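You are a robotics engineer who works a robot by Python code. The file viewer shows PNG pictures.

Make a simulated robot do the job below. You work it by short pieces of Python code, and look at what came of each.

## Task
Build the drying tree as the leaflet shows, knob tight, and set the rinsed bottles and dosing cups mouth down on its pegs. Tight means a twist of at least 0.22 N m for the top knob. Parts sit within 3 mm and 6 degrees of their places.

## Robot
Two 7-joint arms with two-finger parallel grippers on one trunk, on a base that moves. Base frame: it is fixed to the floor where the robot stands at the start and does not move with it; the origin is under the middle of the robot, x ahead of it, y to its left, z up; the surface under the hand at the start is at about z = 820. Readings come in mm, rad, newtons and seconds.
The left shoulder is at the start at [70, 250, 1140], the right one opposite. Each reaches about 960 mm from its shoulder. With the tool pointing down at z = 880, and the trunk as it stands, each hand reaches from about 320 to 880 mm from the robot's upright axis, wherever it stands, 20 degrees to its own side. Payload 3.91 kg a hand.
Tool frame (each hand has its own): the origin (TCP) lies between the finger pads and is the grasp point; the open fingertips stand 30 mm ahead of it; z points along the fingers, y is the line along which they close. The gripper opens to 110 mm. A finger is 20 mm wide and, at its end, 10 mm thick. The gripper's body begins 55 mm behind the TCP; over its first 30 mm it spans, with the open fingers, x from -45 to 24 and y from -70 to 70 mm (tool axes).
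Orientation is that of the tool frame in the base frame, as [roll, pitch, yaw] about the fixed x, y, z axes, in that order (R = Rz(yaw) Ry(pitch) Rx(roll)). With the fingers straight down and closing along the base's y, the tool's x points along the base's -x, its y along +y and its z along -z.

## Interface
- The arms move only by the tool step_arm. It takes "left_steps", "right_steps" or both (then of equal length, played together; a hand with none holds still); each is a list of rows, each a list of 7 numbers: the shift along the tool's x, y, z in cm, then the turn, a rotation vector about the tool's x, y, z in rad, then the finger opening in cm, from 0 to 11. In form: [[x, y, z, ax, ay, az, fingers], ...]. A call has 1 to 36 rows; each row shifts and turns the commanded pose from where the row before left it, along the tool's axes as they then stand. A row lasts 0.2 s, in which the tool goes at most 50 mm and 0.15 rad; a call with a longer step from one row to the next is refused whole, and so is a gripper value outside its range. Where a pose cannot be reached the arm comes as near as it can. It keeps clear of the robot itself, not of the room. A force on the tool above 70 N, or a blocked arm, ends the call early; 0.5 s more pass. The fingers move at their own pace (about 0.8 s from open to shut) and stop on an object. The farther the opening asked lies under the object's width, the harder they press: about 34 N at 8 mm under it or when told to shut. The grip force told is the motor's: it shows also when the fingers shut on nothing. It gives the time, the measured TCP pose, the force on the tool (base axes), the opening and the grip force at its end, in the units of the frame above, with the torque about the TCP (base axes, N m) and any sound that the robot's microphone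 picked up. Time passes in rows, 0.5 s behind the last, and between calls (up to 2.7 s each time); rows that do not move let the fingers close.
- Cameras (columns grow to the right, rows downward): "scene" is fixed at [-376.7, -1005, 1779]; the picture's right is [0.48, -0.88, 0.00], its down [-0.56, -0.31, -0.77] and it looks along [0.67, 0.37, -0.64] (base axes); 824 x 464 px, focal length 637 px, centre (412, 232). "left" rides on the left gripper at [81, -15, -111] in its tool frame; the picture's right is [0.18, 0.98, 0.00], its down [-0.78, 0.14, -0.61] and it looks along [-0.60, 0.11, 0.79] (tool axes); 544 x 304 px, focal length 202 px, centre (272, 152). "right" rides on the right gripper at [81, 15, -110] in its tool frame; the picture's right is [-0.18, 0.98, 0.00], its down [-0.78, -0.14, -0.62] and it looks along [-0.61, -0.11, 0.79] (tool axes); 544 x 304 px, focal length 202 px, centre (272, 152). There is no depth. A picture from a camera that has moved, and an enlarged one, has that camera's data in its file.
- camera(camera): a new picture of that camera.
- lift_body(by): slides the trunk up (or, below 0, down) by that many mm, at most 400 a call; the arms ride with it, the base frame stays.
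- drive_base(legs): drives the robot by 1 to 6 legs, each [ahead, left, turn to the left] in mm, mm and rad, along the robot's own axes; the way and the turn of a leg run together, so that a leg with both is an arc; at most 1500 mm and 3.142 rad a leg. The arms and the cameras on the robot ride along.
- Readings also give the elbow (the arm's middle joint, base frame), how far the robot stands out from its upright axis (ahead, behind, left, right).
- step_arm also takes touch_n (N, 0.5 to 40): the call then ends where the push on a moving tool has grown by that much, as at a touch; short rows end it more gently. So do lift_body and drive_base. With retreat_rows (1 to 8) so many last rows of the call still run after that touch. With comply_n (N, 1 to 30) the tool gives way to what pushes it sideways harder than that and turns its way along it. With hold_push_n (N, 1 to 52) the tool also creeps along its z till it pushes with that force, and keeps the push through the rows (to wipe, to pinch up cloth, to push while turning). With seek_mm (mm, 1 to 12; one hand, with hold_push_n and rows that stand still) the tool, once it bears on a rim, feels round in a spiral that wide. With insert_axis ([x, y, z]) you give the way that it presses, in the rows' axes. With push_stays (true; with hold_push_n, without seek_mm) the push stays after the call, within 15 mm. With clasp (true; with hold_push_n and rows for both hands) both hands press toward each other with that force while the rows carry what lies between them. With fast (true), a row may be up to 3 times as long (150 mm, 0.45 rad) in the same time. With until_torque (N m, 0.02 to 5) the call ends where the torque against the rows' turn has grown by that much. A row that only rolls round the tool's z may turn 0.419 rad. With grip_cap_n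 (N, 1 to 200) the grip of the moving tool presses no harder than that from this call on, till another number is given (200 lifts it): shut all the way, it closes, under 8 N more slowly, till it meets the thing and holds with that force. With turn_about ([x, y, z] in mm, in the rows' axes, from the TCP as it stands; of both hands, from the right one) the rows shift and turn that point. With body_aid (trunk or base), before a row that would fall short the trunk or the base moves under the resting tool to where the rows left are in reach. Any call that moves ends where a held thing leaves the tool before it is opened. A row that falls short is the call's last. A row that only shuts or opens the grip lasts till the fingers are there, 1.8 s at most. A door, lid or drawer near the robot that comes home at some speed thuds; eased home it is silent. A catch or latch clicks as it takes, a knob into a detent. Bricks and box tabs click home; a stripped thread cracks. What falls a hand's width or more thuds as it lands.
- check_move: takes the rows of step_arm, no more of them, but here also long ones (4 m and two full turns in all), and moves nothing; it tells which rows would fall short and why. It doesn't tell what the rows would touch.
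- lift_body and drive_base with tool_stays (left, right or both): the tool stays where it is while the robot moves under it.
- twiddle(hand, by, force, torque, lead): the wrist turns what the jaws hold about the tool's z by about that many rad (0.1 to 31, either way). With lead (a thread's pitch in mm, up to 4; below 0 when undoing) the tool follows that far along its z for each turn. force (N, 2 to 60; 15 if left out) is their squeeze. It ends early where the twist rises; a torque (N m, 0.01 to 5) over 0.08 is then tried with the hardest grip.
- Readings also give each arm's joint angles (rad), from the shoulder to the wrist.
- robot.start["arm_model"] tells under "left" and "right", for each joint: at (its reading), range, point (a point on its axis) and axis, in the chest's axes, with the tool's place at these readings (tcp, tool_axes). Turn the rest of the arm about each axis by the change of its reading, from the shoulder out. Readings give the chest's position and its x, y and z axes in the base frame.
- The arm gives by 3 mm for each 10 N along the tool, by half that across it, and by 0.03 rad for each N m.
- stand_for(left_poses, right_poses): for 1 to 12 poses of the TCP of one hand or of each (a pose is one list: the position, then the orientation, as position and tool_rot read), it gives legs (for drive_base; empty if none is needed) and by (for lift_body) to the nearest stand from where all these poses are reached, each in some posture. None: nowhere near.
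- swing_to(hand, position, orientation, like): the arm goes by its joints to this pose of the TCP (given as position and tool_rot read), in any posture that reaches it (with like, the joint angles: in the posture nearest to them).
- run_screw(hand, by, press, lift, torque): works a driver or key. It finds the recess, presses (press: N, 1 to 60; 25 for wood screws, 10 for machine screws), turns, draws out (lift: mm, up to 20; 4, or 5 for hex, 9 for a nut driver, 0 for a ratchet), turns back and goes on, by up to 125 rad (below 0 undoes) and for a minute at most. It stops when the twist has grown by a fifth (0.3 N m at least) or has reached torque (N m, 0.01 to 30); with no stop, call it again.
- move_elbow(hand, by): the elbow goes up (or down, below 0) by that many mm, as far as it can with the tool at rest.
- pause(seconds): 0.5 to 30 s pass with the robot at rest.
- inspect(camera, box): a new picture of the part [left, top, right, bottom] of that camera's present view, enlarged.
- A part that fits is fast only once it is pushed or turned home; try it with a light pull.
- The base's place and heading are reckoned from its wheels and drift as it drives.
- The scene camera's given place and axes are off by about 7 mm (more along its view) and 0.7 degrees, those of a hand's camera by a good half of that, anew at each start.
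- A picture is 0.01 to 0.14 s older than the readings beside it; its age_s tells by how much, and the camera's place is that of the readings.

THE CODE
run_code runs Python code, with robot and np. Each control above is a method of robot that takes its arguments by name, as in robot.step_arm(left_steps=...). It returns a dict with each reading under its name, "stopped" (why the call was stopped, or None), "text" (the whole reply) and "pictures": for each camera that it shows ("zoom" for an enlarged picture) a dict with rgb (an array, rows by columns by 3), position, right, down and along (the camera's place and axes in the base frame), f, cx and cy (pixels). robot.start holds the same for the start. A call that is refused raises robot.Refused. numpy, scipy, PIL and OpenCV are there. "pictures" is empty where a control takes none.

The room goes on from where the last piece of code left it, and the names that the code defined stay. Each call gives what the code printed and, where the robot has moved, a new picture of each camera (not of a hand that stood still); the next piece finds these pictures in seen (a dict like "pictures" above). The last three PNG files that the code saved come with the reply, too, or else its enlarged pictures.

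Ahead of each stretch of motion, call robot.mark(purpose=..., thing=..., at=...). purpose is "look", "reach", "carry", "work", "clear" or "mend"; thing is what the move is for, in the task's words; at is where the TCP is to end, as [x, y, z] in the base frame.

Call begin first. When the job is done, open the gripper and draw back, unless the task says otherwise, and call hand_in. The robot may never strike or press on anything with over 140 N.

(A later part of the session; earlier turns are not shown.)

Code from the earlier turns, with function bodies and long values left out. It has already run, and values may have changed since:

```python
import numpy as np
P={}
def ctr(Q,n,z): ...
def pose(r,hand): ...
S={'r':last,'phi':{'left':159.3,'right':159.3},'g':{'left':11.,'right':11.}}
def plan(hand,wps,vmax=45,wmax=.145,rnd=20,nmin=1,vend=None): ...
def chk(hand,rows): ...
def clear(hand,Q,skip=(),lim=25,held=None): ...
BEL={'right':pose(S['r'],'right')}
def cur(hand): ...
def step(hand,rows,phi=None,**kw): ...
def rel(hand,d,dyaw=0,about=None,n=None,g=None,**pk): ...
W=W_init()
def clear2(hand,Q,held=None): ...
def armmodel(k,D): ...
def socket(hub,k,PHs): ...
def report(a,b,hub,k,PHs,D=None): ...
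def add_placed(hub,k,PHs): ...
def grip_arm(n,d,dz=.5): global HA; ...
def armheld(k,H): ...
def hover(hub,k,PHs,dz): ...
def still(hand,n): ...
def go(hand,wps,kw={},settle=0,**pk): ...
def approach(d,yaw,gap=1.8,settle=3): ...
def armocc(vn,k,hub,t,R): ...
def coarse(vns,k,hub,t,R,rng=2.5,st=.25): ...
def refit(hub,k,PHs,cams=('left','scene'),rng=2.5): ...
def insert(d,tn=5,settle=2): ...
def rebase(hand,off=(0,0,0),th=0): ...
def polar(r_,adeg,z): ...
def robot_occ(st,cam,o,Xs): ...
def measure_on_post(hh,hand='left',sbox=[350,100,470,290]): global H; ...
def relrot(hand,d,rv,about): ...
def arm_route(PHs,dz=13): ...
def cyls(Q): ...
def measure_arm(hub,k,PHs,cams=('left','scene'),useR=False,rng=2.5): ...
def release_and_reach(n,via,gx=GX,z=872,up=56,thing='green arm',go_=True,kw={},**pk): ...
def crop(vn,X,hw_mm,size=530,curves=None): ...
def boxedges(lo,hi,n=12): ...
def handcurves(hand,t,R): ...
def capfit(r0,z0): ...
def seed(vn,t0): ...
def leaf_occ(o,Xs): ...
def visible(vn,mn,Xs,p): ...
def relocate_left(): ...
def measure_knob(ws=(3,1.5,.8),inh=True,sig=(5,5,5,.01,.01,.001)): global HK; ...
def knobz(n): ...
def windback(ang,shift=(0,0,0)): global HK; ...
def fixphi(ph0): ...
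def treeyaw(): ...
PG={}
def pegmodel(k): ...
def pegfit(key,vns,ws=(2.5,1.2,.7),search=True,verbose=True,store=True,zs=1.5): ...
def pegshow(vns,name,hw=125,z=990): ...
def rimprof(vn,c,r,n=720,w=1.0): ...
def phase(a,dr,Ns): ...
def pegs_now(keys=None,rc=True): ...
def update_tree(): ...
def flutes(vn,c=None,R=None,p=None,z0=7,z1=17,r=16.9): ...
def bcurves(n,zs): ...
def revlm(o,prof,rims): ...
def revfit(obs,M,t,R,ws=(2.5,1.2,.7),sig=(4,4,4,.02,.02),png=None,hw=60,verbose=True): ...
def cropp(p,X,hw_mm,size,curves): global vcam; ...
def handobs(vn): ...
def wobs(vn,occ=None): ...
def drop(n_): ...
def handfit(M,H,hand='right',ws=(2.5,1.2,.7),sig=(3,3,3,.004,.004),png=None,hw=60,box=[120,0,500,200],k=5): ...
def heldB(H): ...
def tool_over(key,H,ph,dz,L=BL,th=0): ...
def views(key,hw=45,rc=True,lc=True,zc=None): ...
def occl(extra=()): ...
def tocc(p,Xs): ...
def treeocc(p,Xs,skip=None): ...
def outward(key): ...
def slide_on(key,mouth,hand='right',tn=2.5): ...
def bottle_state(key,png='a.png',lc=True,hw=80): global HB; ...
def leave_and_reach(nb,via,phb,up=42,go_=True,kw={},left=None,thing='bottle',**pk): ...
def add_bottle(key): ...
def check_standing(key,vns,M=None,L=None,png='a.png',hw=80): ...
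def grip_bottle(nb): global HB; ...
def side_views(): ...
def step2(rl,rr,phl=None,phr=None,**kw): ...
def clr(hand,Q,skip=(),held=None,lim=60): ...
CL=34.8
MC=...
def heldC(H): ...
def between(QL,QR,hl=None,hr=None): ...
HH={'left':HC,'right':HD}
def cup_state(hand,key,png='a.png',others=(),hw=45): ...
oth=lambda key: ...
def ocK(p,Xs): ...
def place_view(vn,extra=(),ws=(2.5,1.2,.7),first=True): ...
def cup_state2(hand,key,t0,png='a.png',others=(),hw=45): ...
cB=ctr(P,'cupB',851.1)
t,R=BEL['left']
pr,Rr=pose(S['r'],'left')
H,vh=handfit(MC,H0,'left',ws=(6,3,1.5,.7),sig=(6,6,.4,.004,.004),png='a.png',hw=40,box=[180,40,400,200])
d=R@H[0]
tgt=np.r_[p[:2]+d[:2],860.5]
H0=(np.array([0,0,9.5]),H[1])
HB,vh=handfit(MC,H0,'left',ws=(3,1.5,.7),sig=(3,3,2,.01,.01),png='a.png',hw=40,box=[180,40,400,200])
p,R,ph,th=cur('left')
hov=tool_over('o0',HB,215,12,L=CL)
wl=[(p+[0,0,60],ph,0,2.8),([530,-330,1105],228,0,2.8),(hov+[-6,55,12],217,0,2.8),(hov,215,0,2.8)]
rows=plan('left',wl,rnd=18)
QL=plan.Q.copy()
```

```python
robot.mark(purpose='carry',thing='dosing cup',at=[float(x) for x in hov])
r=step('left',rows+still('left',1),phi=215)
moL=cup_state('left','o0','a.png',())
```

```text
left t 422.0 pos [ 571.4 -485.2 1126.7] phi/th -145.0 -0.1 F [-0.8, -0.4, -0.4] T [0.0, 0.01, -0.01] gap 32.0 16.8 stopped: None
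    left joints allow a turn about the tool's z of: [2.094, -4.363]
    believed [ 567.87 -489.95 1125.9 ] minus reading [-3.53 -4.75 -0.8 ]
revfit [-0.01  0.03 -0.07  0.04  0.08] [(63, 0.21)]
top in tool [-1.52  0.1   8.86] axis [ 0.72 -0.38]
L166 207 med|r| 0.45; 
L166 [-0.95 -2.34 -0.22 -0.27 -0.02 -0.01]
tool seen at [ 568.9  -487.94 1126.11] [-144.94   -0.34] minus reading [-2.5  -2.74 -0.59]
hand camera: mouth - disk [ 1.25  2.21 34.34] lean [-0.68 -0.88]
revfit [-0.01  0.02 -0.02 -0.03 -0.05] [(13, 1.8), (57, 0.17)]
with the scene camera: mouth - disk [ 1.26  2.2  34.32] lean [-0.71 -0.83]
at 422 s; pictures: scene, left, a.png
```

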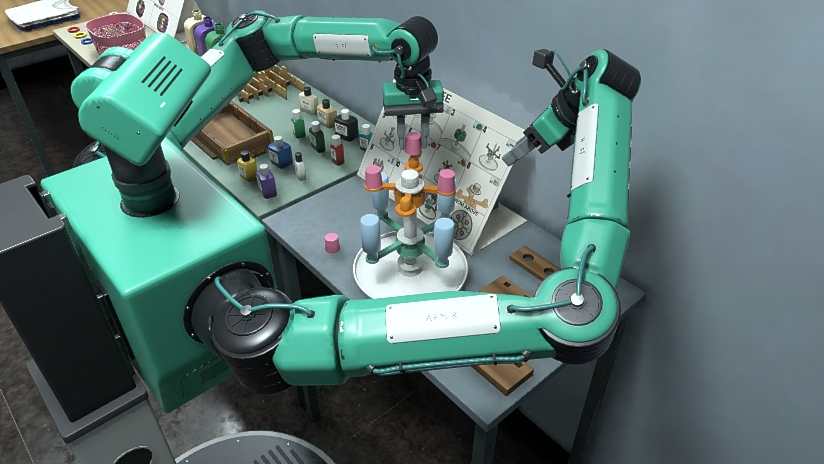

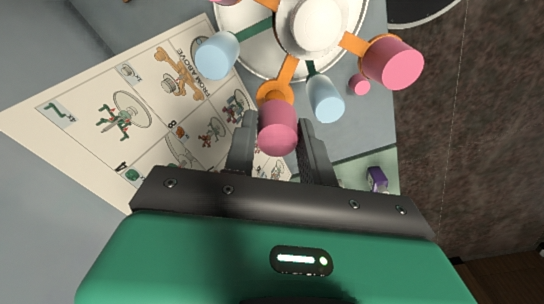

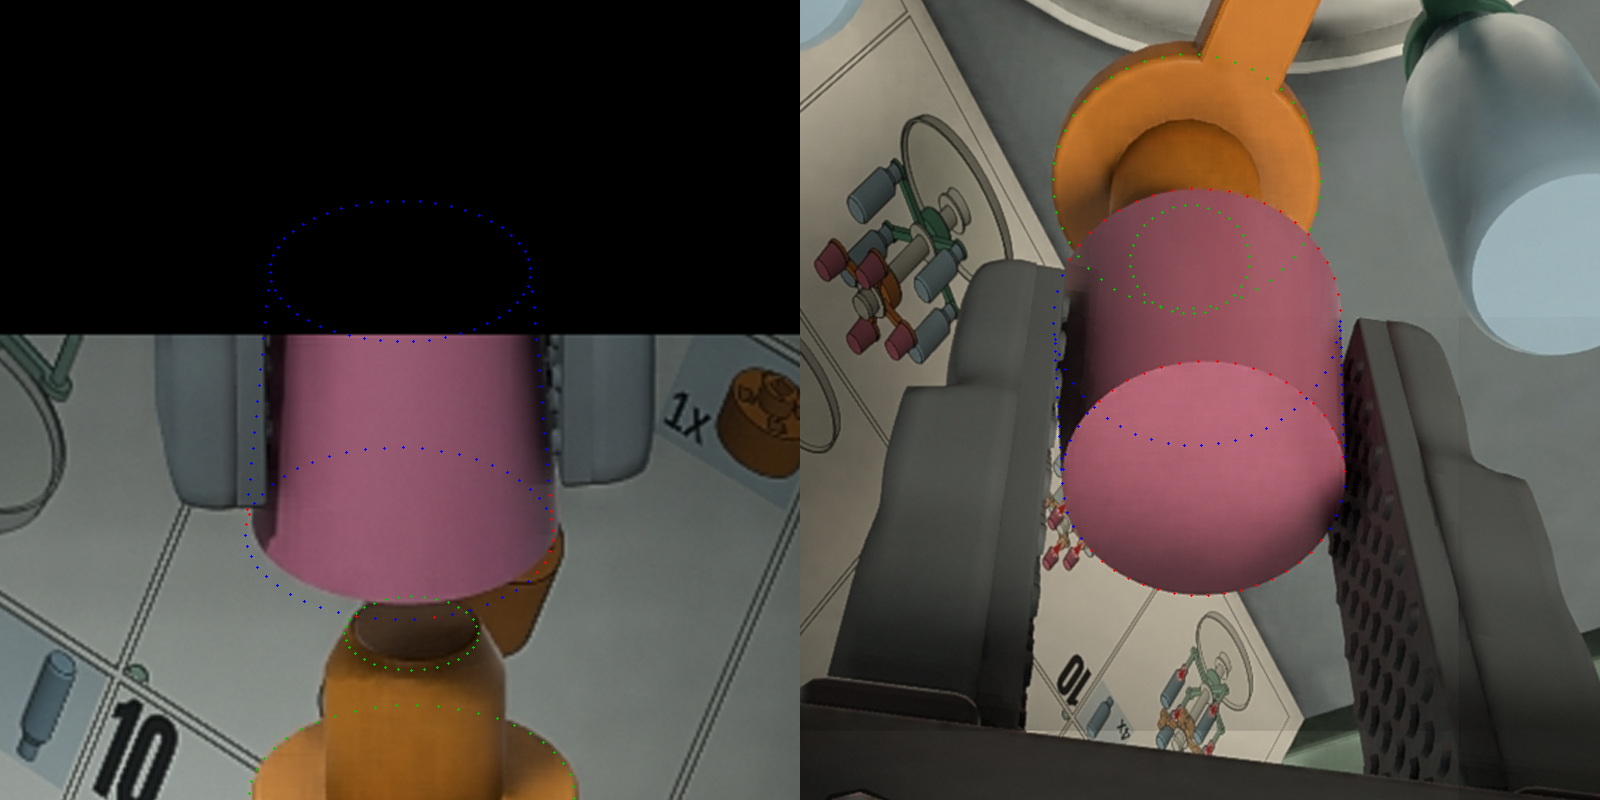

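```python
robot.mark(purpose='carry',thing='dosing cup',at=[float(x) for x in cur('left')[0]+(PG['o0']-moL-[0,0,1.5])])
r=slide_on('o0',moL+[0,0,1.5],'left',tn=2.)
moL=cup_state2('left','o0',BEL['left'][0],'a.png',())
```

```text
offset [0.99 2.09] over tip 13.632891923688813
left t 424.9 pos [ 568.1 -489.5 1090.5] phi/th -145.0 -0.2 F [-0.2, -0.7, 0.9] T [-0.03, 0.0, -0.02] gap 32.0 16.8 stopped: stopped in row 12 (left hand): the force on the tool changed by as much as was asked; the commanded pose now lies on the row's line, as far along as the tool got
    left joints allow a turn about the tool's z of: [2.094, -4.363]
    stopped in row 12 (left hand): the force on the tool changed by as much as was asked; the commanded pose now lies on the row's line, as far along as the tool got
    believed [ 565.6  -492.24 1089.91] minus reading [-2.5  -2.74 -0.59]
revfit [ 0.12  0.25 -0.04 -0.36  0.29] [(63, 0.19)]
top in tool [-1.79  0.08  8.89] axis [ 0.28 -0.52]
L168 187 med|r| 0.45; 
L168 [ 1.37 -2.95 -0.93 -0.23 -0.02  0.06]
tool seen at [ 566.71 -490.6  1090.67] [-144.97   -0.33] minus reading [-1.39 -1.1   0.17]
hand camera: mouth - disk [-0.99 -0.39 -1.13] lean [-0.22 -0.75]
revfit [-0.11 -0.87  1.61  0.04  0.43] [(50, 0.54), (48, 0.74)]
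with the scene camera: mouth - disk [-1.78 -0.9   0.47] lean [ 0.11 -1.02]
at 425 s; pictures: scene, left, a.png
```

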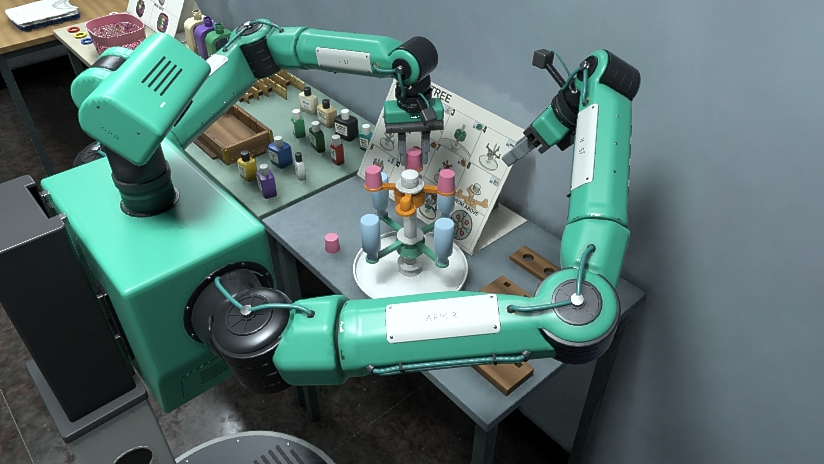

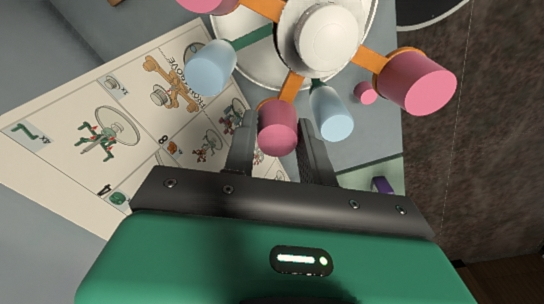

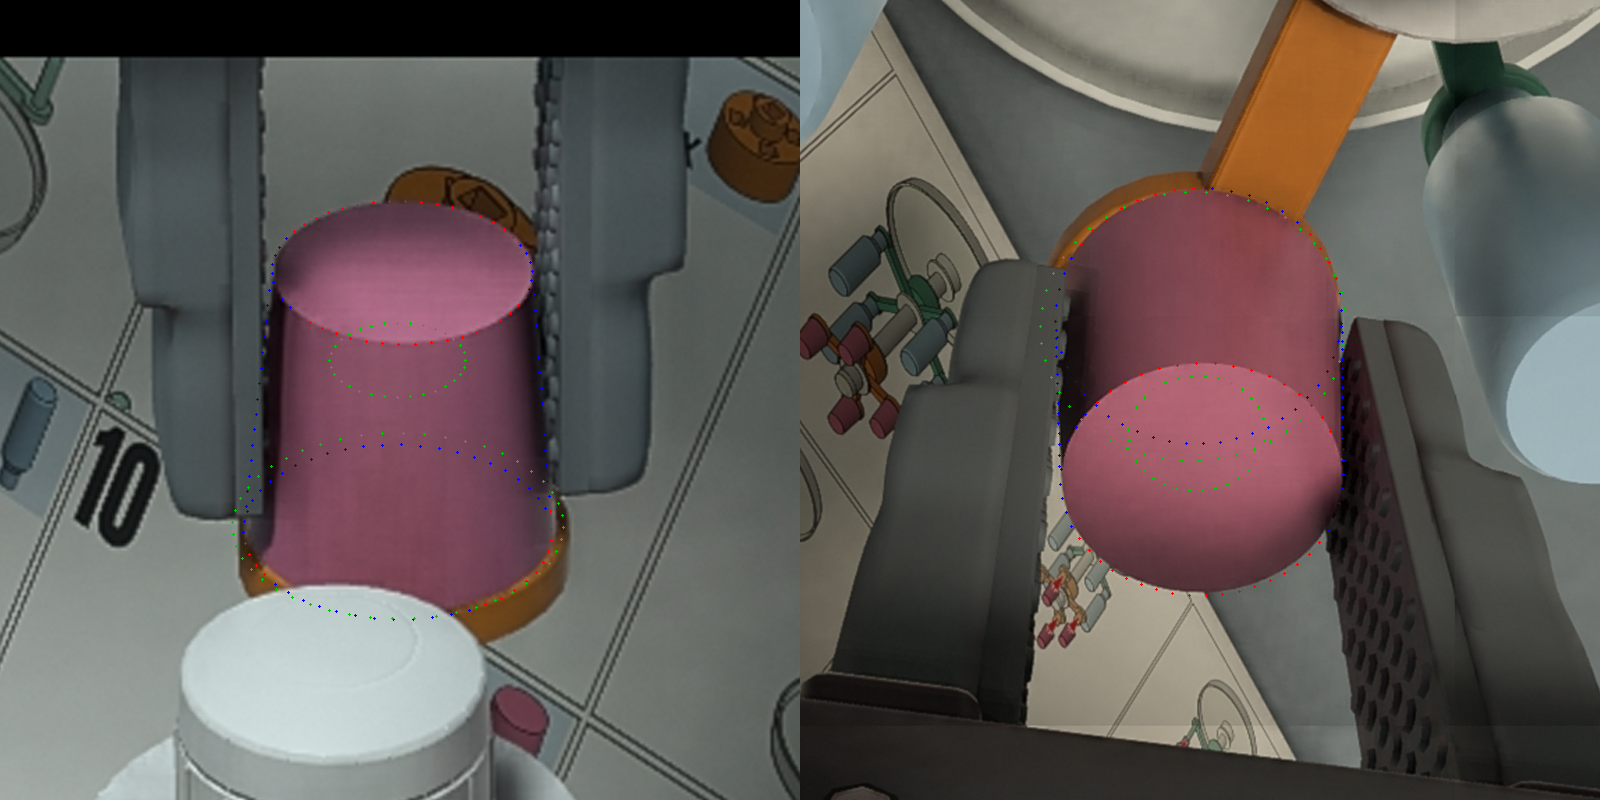

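```python
robot.mark(purpose='carry',thing='dosing cup',at=[float(x) for x in cur('left')[0]+[1.,.45,0]])
r=step('left',rel('left',[1.,.45,0.],n=1))
moL=cup_state2('left','o0',BEL['left'][0],'a.png',())
W['Co0']=[(PG['o0']*[1,1,0],15.5,1060,1083.),(PG['o0']*[1,1,0],17.5,1048,1060)]
pL,RL,phL,thL=cur('left');cA=ctr(P,'cupA',851.1);g0=dict(S['g']);S['g']['left']=4.6
for phA in(215,200):
    wl=[(pL+[0,0,62],phL,0,4.6),([548,-415,1148],phL,0,5.2),([cA[0]+4,cA[1]+6,1040],phA,0,5.2),([cA[0],cA[1],915],phA,0,5.2),([cA[0],cA[1],860.5],phA,0,5.2)]
    rowsL=plan('left',wl,rnd=12,vmax=42);QL=plan.Q.copy();clear.g=46;clear('left',QL,lim=40);print(chk('left',rowsL))
S['g'].update(g0)
```

```text
left t 425.2 pos [ 568.1 -489.5 1090.6] phi/th -145.0 -0.2 F [0.9, 0.5, 1.1] T [-0.02, -0.01, 0.01] gap 32.0 16.5 stopped: None
    left joints allow a turn about the tool's z of: [2.094, -4.363]
    believed [ 567.71 -490.15 1090.67] minus reading [-0.39 -0.65  0.07]
revfit [ 0.01  0.02 -0.02 -0.03  0.03] [(63, 0.18)]
top in tool [-1.81  0.08  8.91] axis [ 0.24 -0.54]
L170 202 med|r| 0.52; 
L170 [ 1.35 -2.87 -1.04 -0.23 -0.02  0.05]
tool seen at [ 566.65 -490.62 1090.82] [-144.96   -0.34] minus reading [-1.45 -1.12  0.22]
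hand camera: mouth - disk [-1.05 -0.41 -1.  ] lean [-0.2  -0.73]
revfit [-0.11 -0.82  1.48  0.    0.46] [(51, 0.56), (50, 0.85)]
with the scene camera: mouth - disk [-1.84 -0.88  0.47] lean [ 0.18 -0.99]
clearance {('fing', 'ohub'): (32.6, 0.0), ('fing', 'knobT'): (30.0, 0.0), ('fing', 'Po0'): (12.9, 0.0), ('fing', 'Co0'): (5.5, 0.0), ('fing', 'Bg1'): (37.9, 6.5), ('body', 'Bg1'): (38.3, 11.2), ('fing', 'cupA'): (8.7, 12.9), ('fing', 'tray'): (34.3, 12.9), ('fing', 'table'): (15.4, 12.9)}
every row is in reach
clearance {('fing', 'ohub'): (32.6, 0.0), ('fing', 'knobT'): (30.0, 0.0), ('fing', 'Po0'): (12.9, 0.0), ('fing', 'Co0'): (5.5, 0.0), ('fing', 'Bg1'): (38.6, 6.5), ('body', 'Bg1'): (38.8, 11.6), ('fing', 'cupA'): (8.7, 12.9), ('fing', 'tray'): (32.7, 12.9), ('fing', 'table'): (15.4, 12.9)}
every row is in reach
at 425 s; pictures: scene, a.png
```

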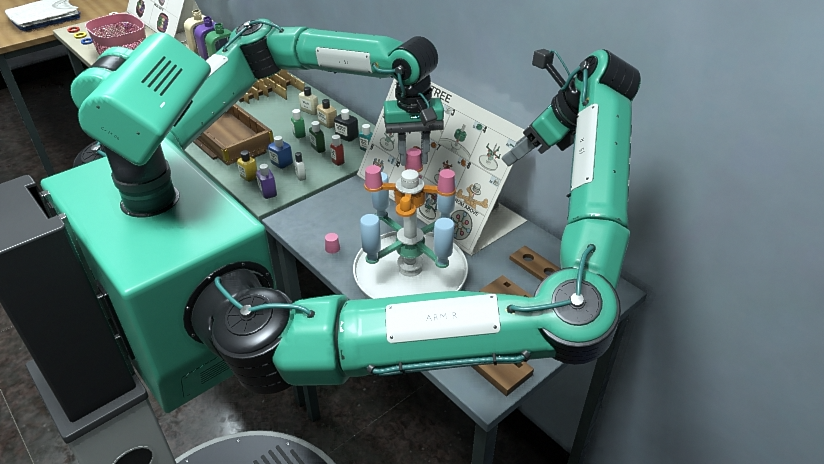

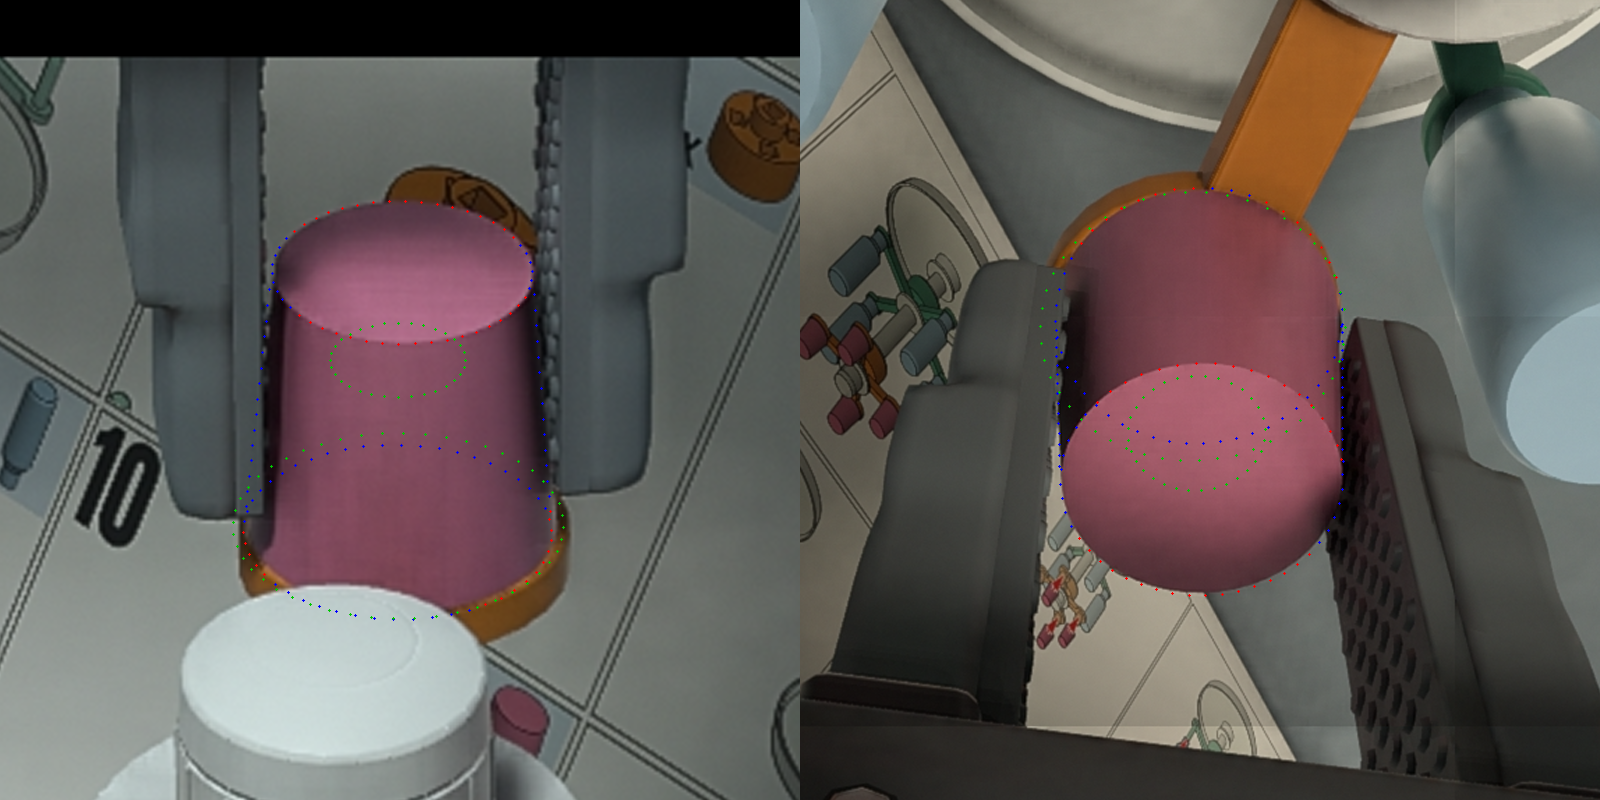

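```python
moL=cup_state2('left','o0',BEL['left'][0],'a.png',())
print(robot.camera(camera='left')['text'][:400])
```

```text
revfit [-0.   -0.    0.    0.    0.01] [(62, 0.19)]
top in tool [-1.8   0.08  8.91] axis [ 0.24 -0.55]
L172 196 med|r| 0.49; 
L172 [ 1.35 -2.92 -0.99 -0.24 -0.02  0.05]
tool seen at [ 566.64 -490.62 1090.75] [-144.96   -0.35] minus reading [-1.46 -1.12  0.15]
hand camera: mouth - disk [-1.06 -0.41 -1.07] lean [-0.19 -0.74]
revfit [-0.12 -0.86  1.6   0.09  0.46] [(51, 0.56), (49, 0.58)]
with the scene camera: mouth - disk [-1.85 -0.87  0.52] lean [ 0.13 -1.08]
taken
at 425 s; pictures: a.png
```

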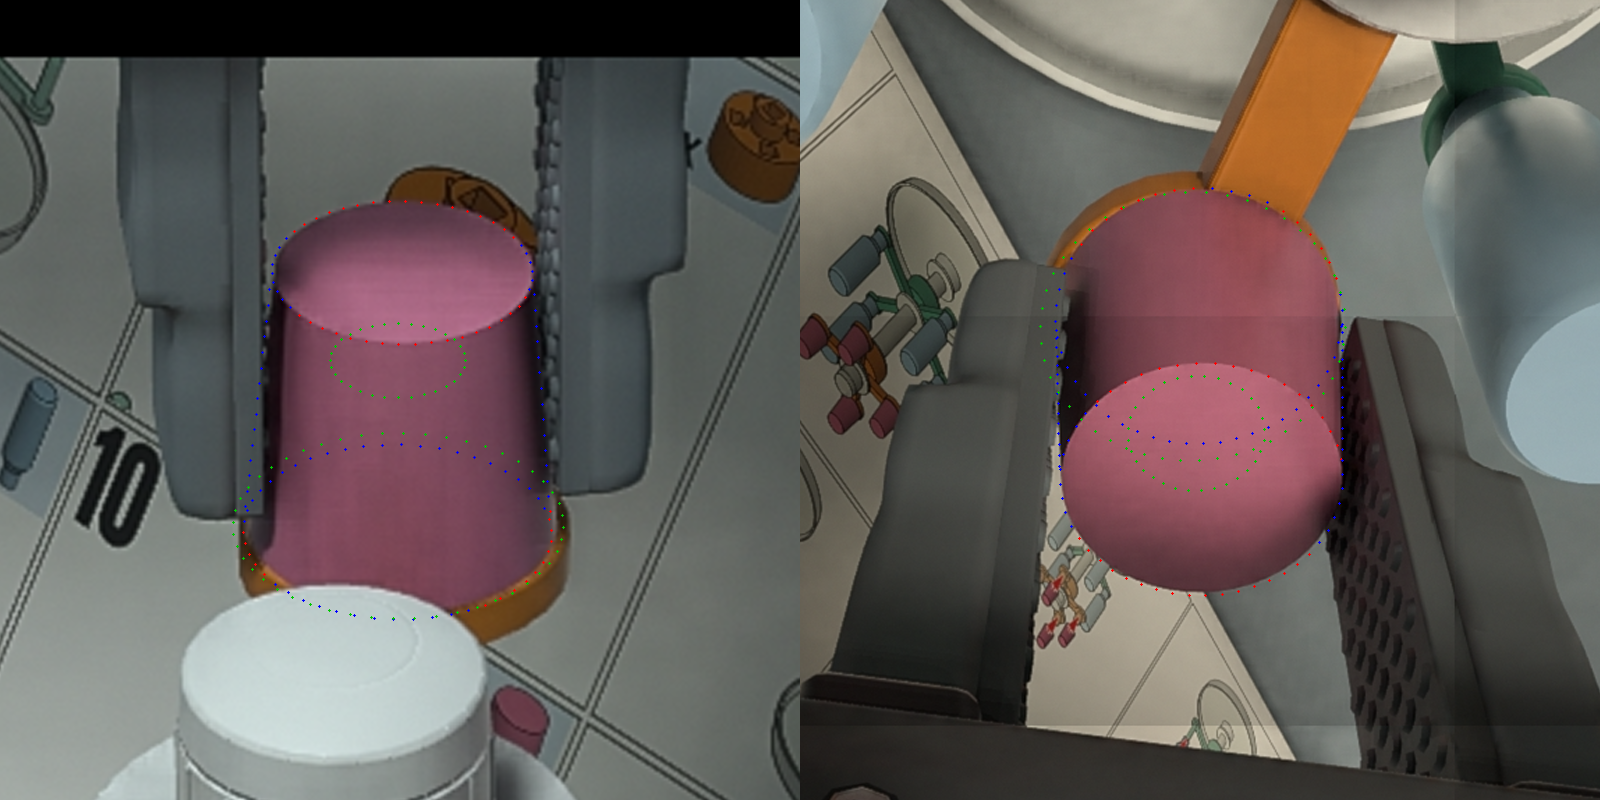

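```python
pL,RL,phL,thL=cur('left')
robot.mark(purpose='clear',thing='dosing cup',at=[float(x) for x in pL+[0,0,62]])
r=step('left',still('left',1)+[[0,0,0,0,0,0,4.6]])
moL=cup_state2('left','o0',BEL['left'][0],'a.png',())
pL,RL,phL,thL=cur('left')
wl=[(pL+[0,0,62],phL,0,4.6),([548,-415,1148],215,0,5.2),([cA[0]+4,cA[1]+6,1040],215,0,5.2),([cA[0],cA[1],915],215,0,5.2)]
rowsL=plan('left',wl,rnd=12,vmax=42);QL=plan.Q.copy();clear('left',QL,lim=40);print(np.round(QL));print(chk('left',rowsL))
```

```text
left t 425.9 pos [ 568.4 -488.  1090.1] phi/th -145.0 0.3 F [-0.1, 0.3, -0.9] T [0.03, 0.01, 0.0] gap 45.9 0.1 stopped: None
    left joints allow a turn about the tool's z of: [2.094, -4.363]
    believed [ 566.64 -490.62 1090.75] minus reading [-1.76 -2.62  0.65]
revfit [-0.49  0.76 -0.15 -0.46 -0.26] [(107, 0.31)]
top in tool [-2.35  0.81  9.05] axis [-0.11 -0.15]
L174 207 med|r| 0.46; 
L174 [ 0.59 -2.33 -0.77 -0.12  0.01  0.07]
tool seen at [ 567.24 -491.12 1090.8 ] [-144.96    0.15] minus reading [-1.16 -3.12  0.7 ]
hand camera: mouth - disk [-0.84 -0.44 -1.18] lean [ 0.36 -0.06]
revfit [-0.   -0.77  1.36 -0.15  0.09] [(96, 0.33), (100, 0.67)]
with the scene camera: mouth - disk [-1.37 -1.12  0.18] lean [0.52 0.02]
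clearance {('fing', 'ohub'): (32.6, 0.0), ('fing', 'knobT'): (29.9, 0.0), ('fing', 'Po0'): (12.2, 0.3), ('fing', 'Co0'): (4.7, 0.0), ('fing', 'Bg1'): (38.0, 6.8), ('body', 'Bg1'): (38.3, 11.9), ('fing', 'cupA'): (36.9, 11.9)}
[[ 567. -491. 1091.  215.    0.    5.]
 [ 567. -491. 1113.  215.    0.    5.]
 [ 566. -488. 1146.  215.    0.    5.]
 [ 558. -456. 1151.  215.    0.    5.]
 [ 548. -418. 1146.  215.    0.    5.]
 [ 535. -390. 1122.  215.    0.    5.]
 [ 521. -365. 1094.  215.    0.    5.]
 [ 507. -339. 1066.  215.    0.    5.]
 [ 495. -318. 1036.  215.    0.    5.]
 [ 493. -317.  997.  215.    0.    5.]
 [ 492. -319.  957.  215.    0.    5.]
 [ 491. -320.  929.  215.    0.    5.]
 [ 490. -321.  915.  215.    0.    5.]]
every row is in reach
at 426 s; pictures: scene, left, a.png
```

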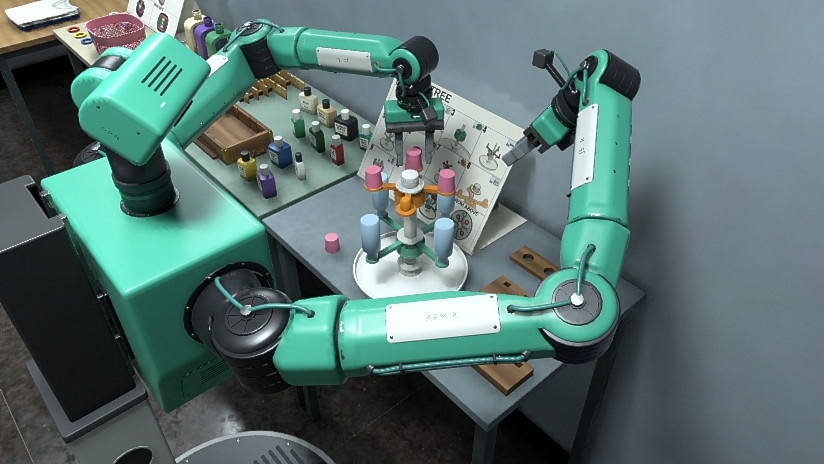

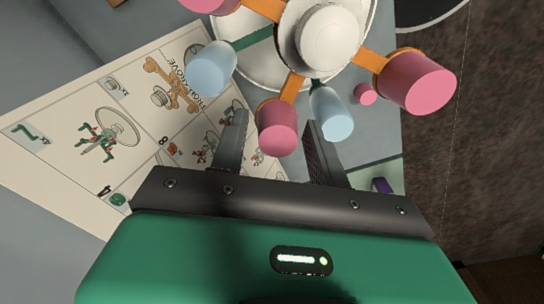

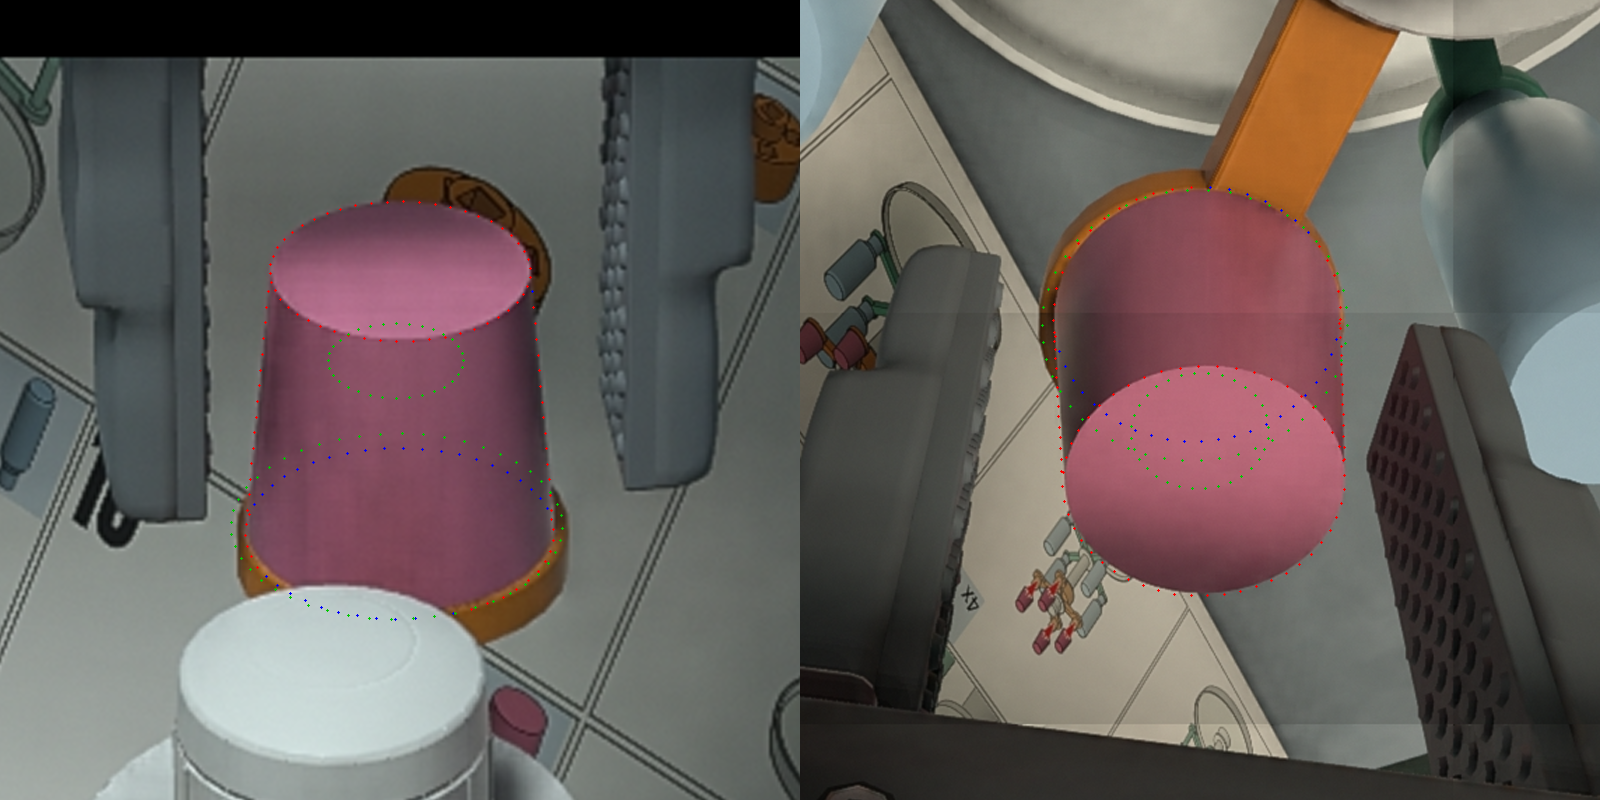

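```python
robot.mark(purpose='reach',thing='dosing cup',at=[float(cA[0]),float(cA[1]),915.])
r=step('left',rowsL,phi=215)
t,R=BEL['left'];H0=(R.T@(cA-t),R.T);print('expected',H0[0])
H,vh=handfit(MC,H0,'left',ws=(6,3,1.5,.7),sig=(6,6,.4,.004,.004),png='a.png',hw=40,box=[180,40,400,200])
print('cup from hand, base axes',R@H[0])
```

```text
left t 429.3 pos [ 490.2 -318.1  914.5] phi/th -145.0 -0.1 F [0.1, 0.5, 0.7] T [-0.02, -0.02, -0.04] gap 51.9 0.1 stopped: None
    left joints allow a turn about the tool's z of: [2.269, -3.665]
    believed [ 490.19 -321.07  915.  ] minus reading [-0.01 -2.97  0.5 ]
expected [-0.  -0.  63.9]
revfit [-0.01 -0.58 -0.17  0.22 -0.02] [(109, 0.22)]
top in tool [ 0.34 -0.47 64.07] axis [ 0.15 -0.17]
cup from hand, base axes [ -0.01  -0.58 -64.07]
at 429 s; pictures: scene, left, a.png
```

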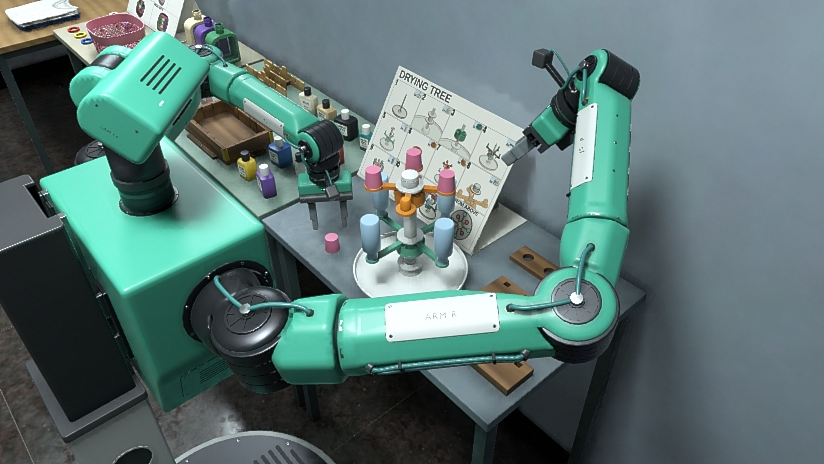

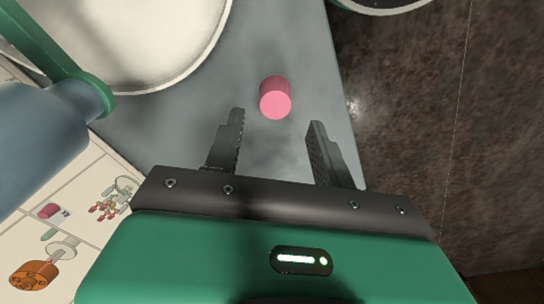

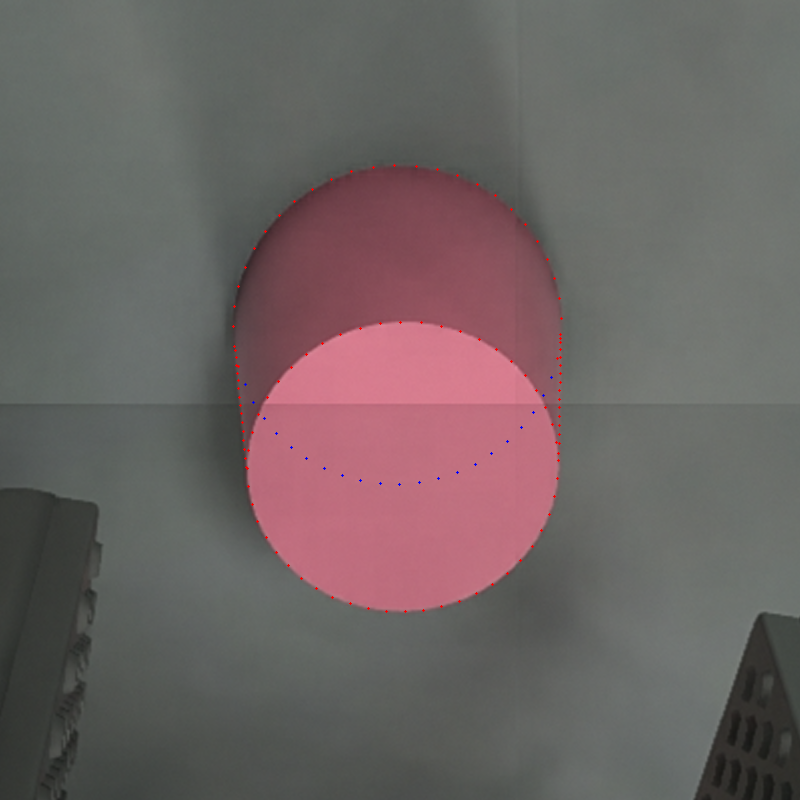

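```python
p,R,ph,th=cur('left');d=R@H[0];tgt=np.r_[p[:2]+d[:2],860.8]
robot.mark(purpose='reach',thing='dosing cup',at=[float(x) for x in tgt])
rows=plan('left',[(tgt+[0,0,28],ph,0,5.2),(tgt,ph,0,5.2)],vmax=24,rnd=6)
r=step('left',rows+[[0,0,0,0,0,0,5.2]]+[[0,0,0,0,0,0,2.8]]+[[0,0,0,0,0,0,2.8]])
H0=(np.array([0,0,9.5]),H[1]);HA,vh=handfit(MC,H0,'left',ws=(3,1.5,.7),sig=(3,3,2,.01,.01),png='a.png',hw=40,box=[180,40,400,200])
drop('cupA');HH['left']=HA
p,R,ph,th=cur('left');hov=tool_over('o2',HA,215,11,L=CL);print(hov)
wl=[(p+[0,0,70],ph,0,2.8),([462,-345,1110],215,0,2.8),([425,-440,1148],215,0,2.8),(hov+[-4,25,10],215,0,2.8),(hov,215,0,2.8)]
rows=plan('left',wl,rnd=18);QL=plan.Q.copy();clear.g=32;clear('left',QL,held=heldC(HA),lim=45);clear2('left',QL,heldC(HA));print(np.round(QL));print(chk('left',rows))
```

```text
left t 431.3 pos [ 494.6 -319.3  860. ] phi/th -145.0 0.0 F [-0.2, 0.5, 0.2] T [-0.03, 0.0, 0.01] gap 31.9 14.0 stopped: None
    left joints allow a turn about the tool's z of: [2.269, -3.665]
    believed [ 490.18 -321.65  860.8 ] minus reading [-4.42 -2.35  0.8 ]
revfit [-1.53 -0.42 -0.62 -0.53 -0.35] [(66, 0.17)]
top in tool [ 1.49  0.54 10.12] axis [0.13 0.46]
[ 439.56 -541.37 1125.91]
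clearance {('fing', 'tray'): (42.1, 0.0), ('fing', 'table'): (14.5, 0.0), ('body', 'Pg1'): (42.9, 0.0), ('body', 'Bg1'): (37.4, 2.7), ('held', 'table'): (-0.6, 0.0), ('body', 'Po1'): (42.6, 3.7), ('body', 'Co1'): (40.7, 4.4), ('fing', 'Co1'): (26.9, 7.8), ('fing', 'Po1'): (40.4, 7.8), ('held', 'Co1'): (21.0, 8.5), ('held', 'Po1'): (33.8, 8.5), ('fing', 'Po2'): (26.9, 11.9), ('held', 'Po2'): (11.4, 11.9), ('fing', 'knobT'): (41.8, 10.5), ('held', 'knobT'): (36.6, 11.2)}
to other hand 106.1
[[ 490. -322.  861.  215.   -0.    3.]
 [ 490. -322.  885.  215.   -0.    3.]
 [ 489. -322.  925.  215.   -0.    3.]
 [ 484. -327.  969.  215.   -0.    3.]
 [ 477. -332. 1013.  215.    0.    3.]
 [ 470. -338. 1056.  215.    0.    3.]
 [ 463. -346. 1098.  215.    0.    3.]
 [ 450. -375. 1122.  215.    0.    3.]
 [ 435. -414. 1137.  215.    0.    3.]
 [ 428. -454. 1145.  215.    0.    3.]
 [ 433. -497. 1139.  215.    0.    3.]
 [ 437. -527. 1131.  215.    0.    3.]
 [ 440. -541. 1126.  215.    0.    3.]]
every row is in reach
at 431 s; pictures: scene, left, a.png
```

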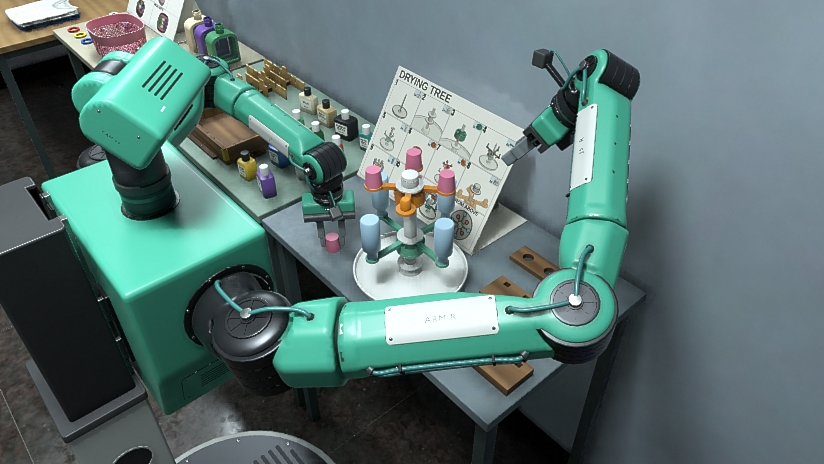

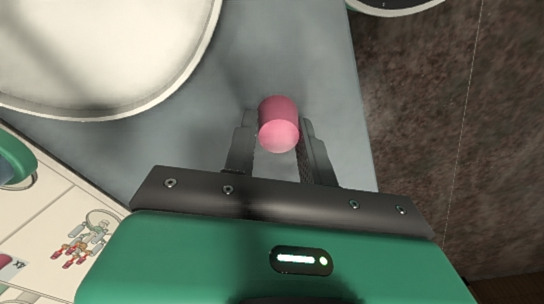

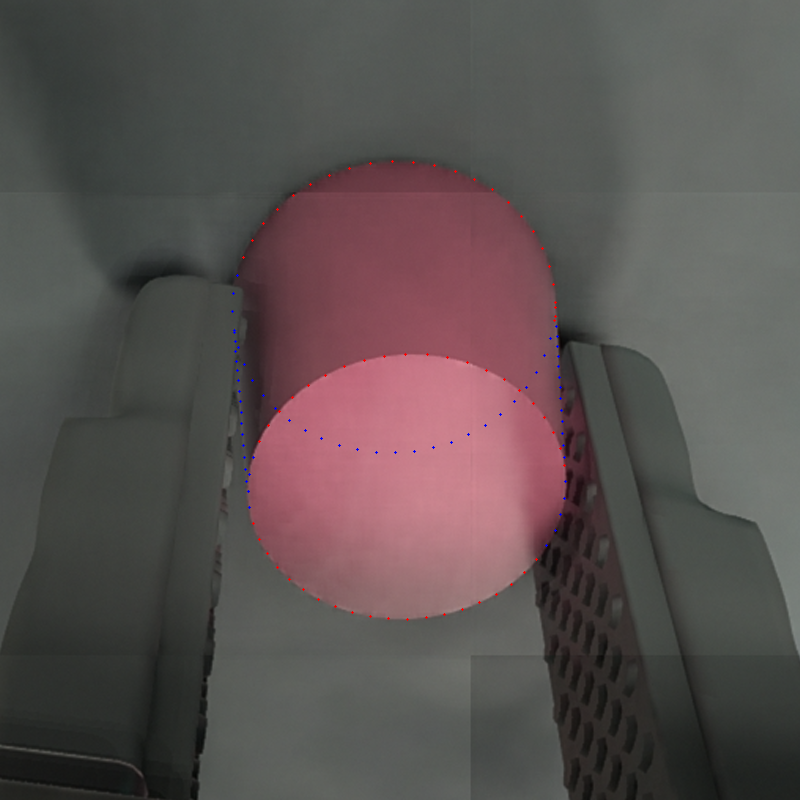

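```python
robot.mark(purpose='carry',thing='dosing cup',at=[float(x) for x in hov])
r=step('left',rows+still('left',1),phi=215)
moL=cup_state('left','o2','a.png',())
```

```text
left t 434.8 pos [ 441.1 -537.4 1124.3] phi/th -145.0 0.0 F [0.0, -0.7, 0.8] T [0.02, 0.03, 0.0] gap 31.9 13.4 stopped: None
    left joints allow a turn about the tool's z of: [2.443, -4.538]
    believed [ 439.56 -541.37 1125.91] minus reading [-1.54 -3.97  1.61]
revfit [-0.   -0.02  0.05 -0.08 -0.02] [(66, 0.18)]
top in tool [ 1.51  0.52 10.07] axis [0.1  0.54]
L178 140 med|r| 0.44; 
L178 [-0.74 -0.75  0.68 -0.02  0.06 -0.09]
tool seen at [ 439.84 -539.71 1125.63] [-145.01   -0.04] minus reading [-1.26 -2.31  1.33]
hand camera: mouth - disk [ 0.35  1.55 32.95] lean [-0.47  0.44]
revfit [-0.18 -0.28  0.6   0.06 -0.08] [(67, 0.76), (62, 0.32)]
with the scene camera: mouth - disk [ 0.22  1.31 33.55] lean [-0.55  0.38]
at 435 s; pictures: scene, left, a.png
```

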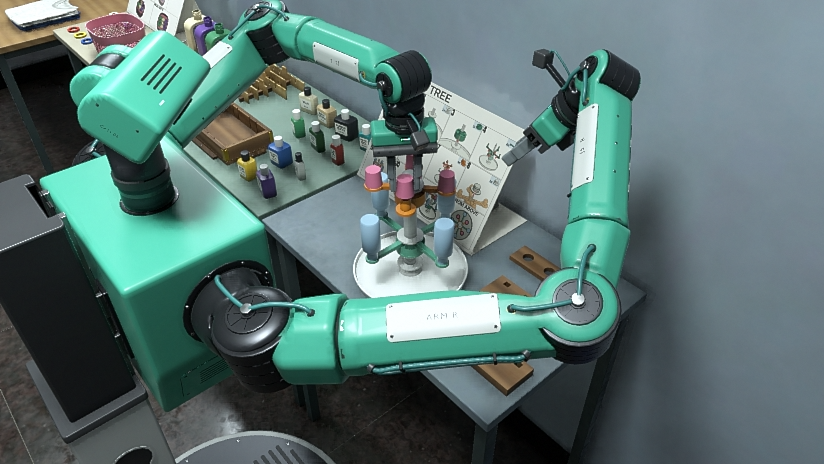

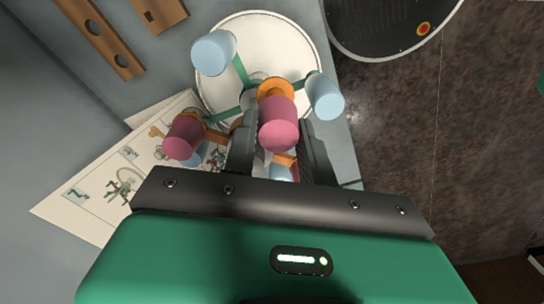

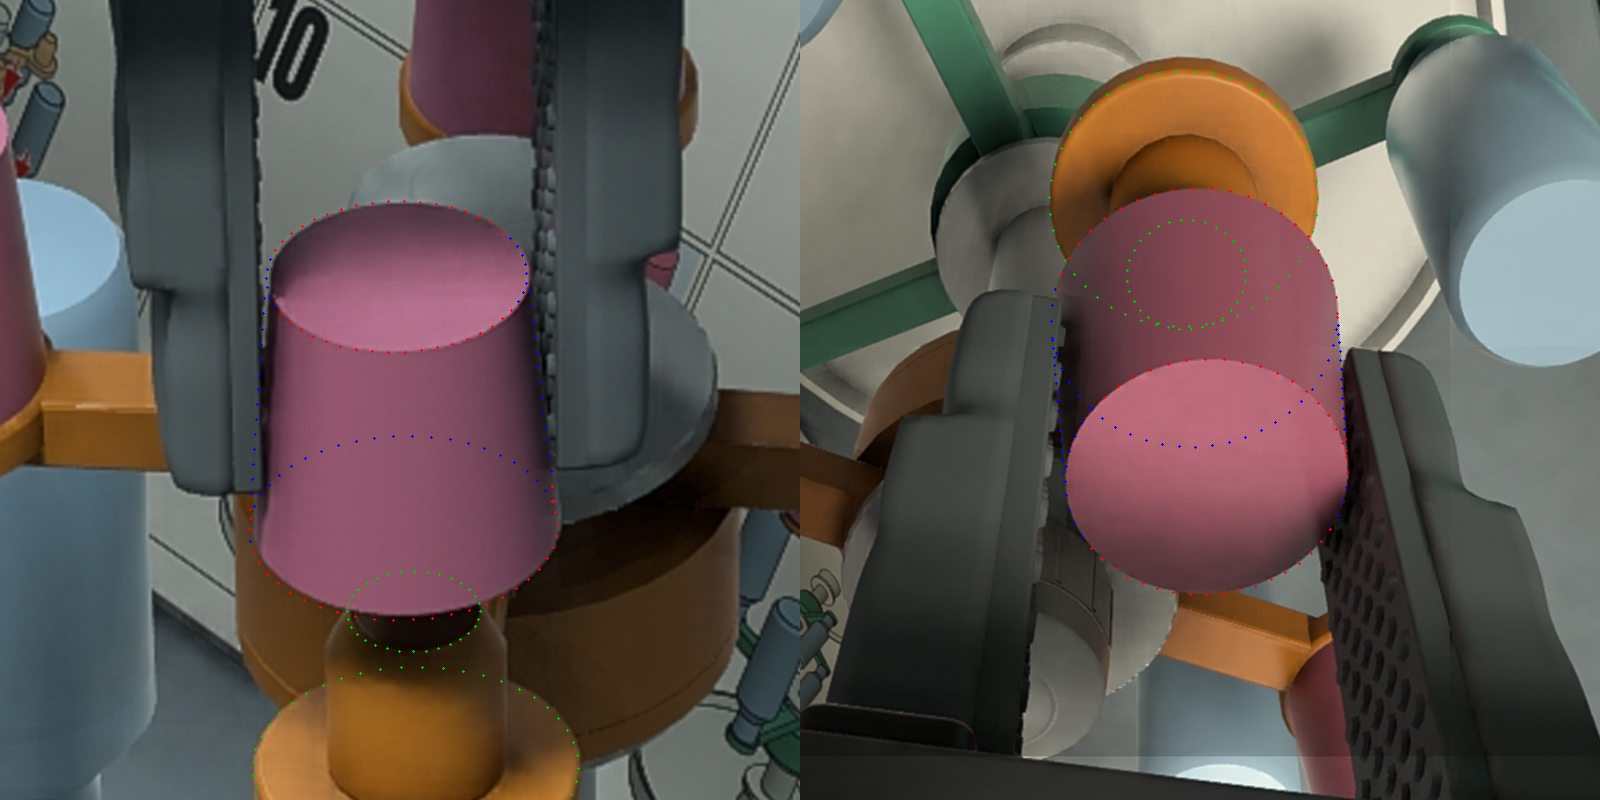

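```python
robot.mark(purpose='carry',thing='dosing cup',at=[float(x) for x in cur('left')[0]+(PG['o2']-moL)])
r=slide_on('o2',moL+[0,0,.4],'left',tn=2.)
moL=cup_state2('left','o2',BEL['left'][0],'a.png',())
```

```text
offset [0.5  1.43] over tip 11.770802068963004
left t 438.0 pos [ 441.3 -540.5 1091.6] phi/th -145.0 -0.1 F [0.4, 1.2, 0.1] T [0.02, 0.0, 0.01] gap 31.9 13.8 stopped: stopped in row 14 (left hand): the force on the tool changed by as much as was asked; the commanded pose now lies on the row's line, as far along as the tool got
    left joints allow a turn about the tool's z of: [2.443, -4.363]
    stopped in row 14 (left hand): the force on the tool changed by as much as was asked; the commanded pose now lies on the row's line, as far along as the tool got
    believed [ 440.04 -542.81 1092.93] minus reading [-1.26 -2.31  1.33]
revfit [-0.02 -0.01  0.05  0.08  0.06] [(64, 0.17)]
top in tool [ 1.53  0.52 10.02] axis [0.09 0.43]
L180 134 med|r| 0.46; 
L180 [ 0.68 -2.49  0.31 -0.23  0.1  -0.21]
tool seen at [ 439.95 -542.45 1091.54] [-144.69   -0.19] minus reading [-1.35 -1.95 -0.06]
hand camera: mouth - disk [ 0.56 -1.17 -1.1 ] lean [-0.6   0.36]
revfit [-0.74 -1.13  2.44 -0.35 -0.12] [(64, 0.42), (64, 0.92)]
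with the scene camera: mouth - disk [-0.13 -2.5   1.34] lean [-0.72  0.71]
at 438 s; pictures: scene, left, a.png
```

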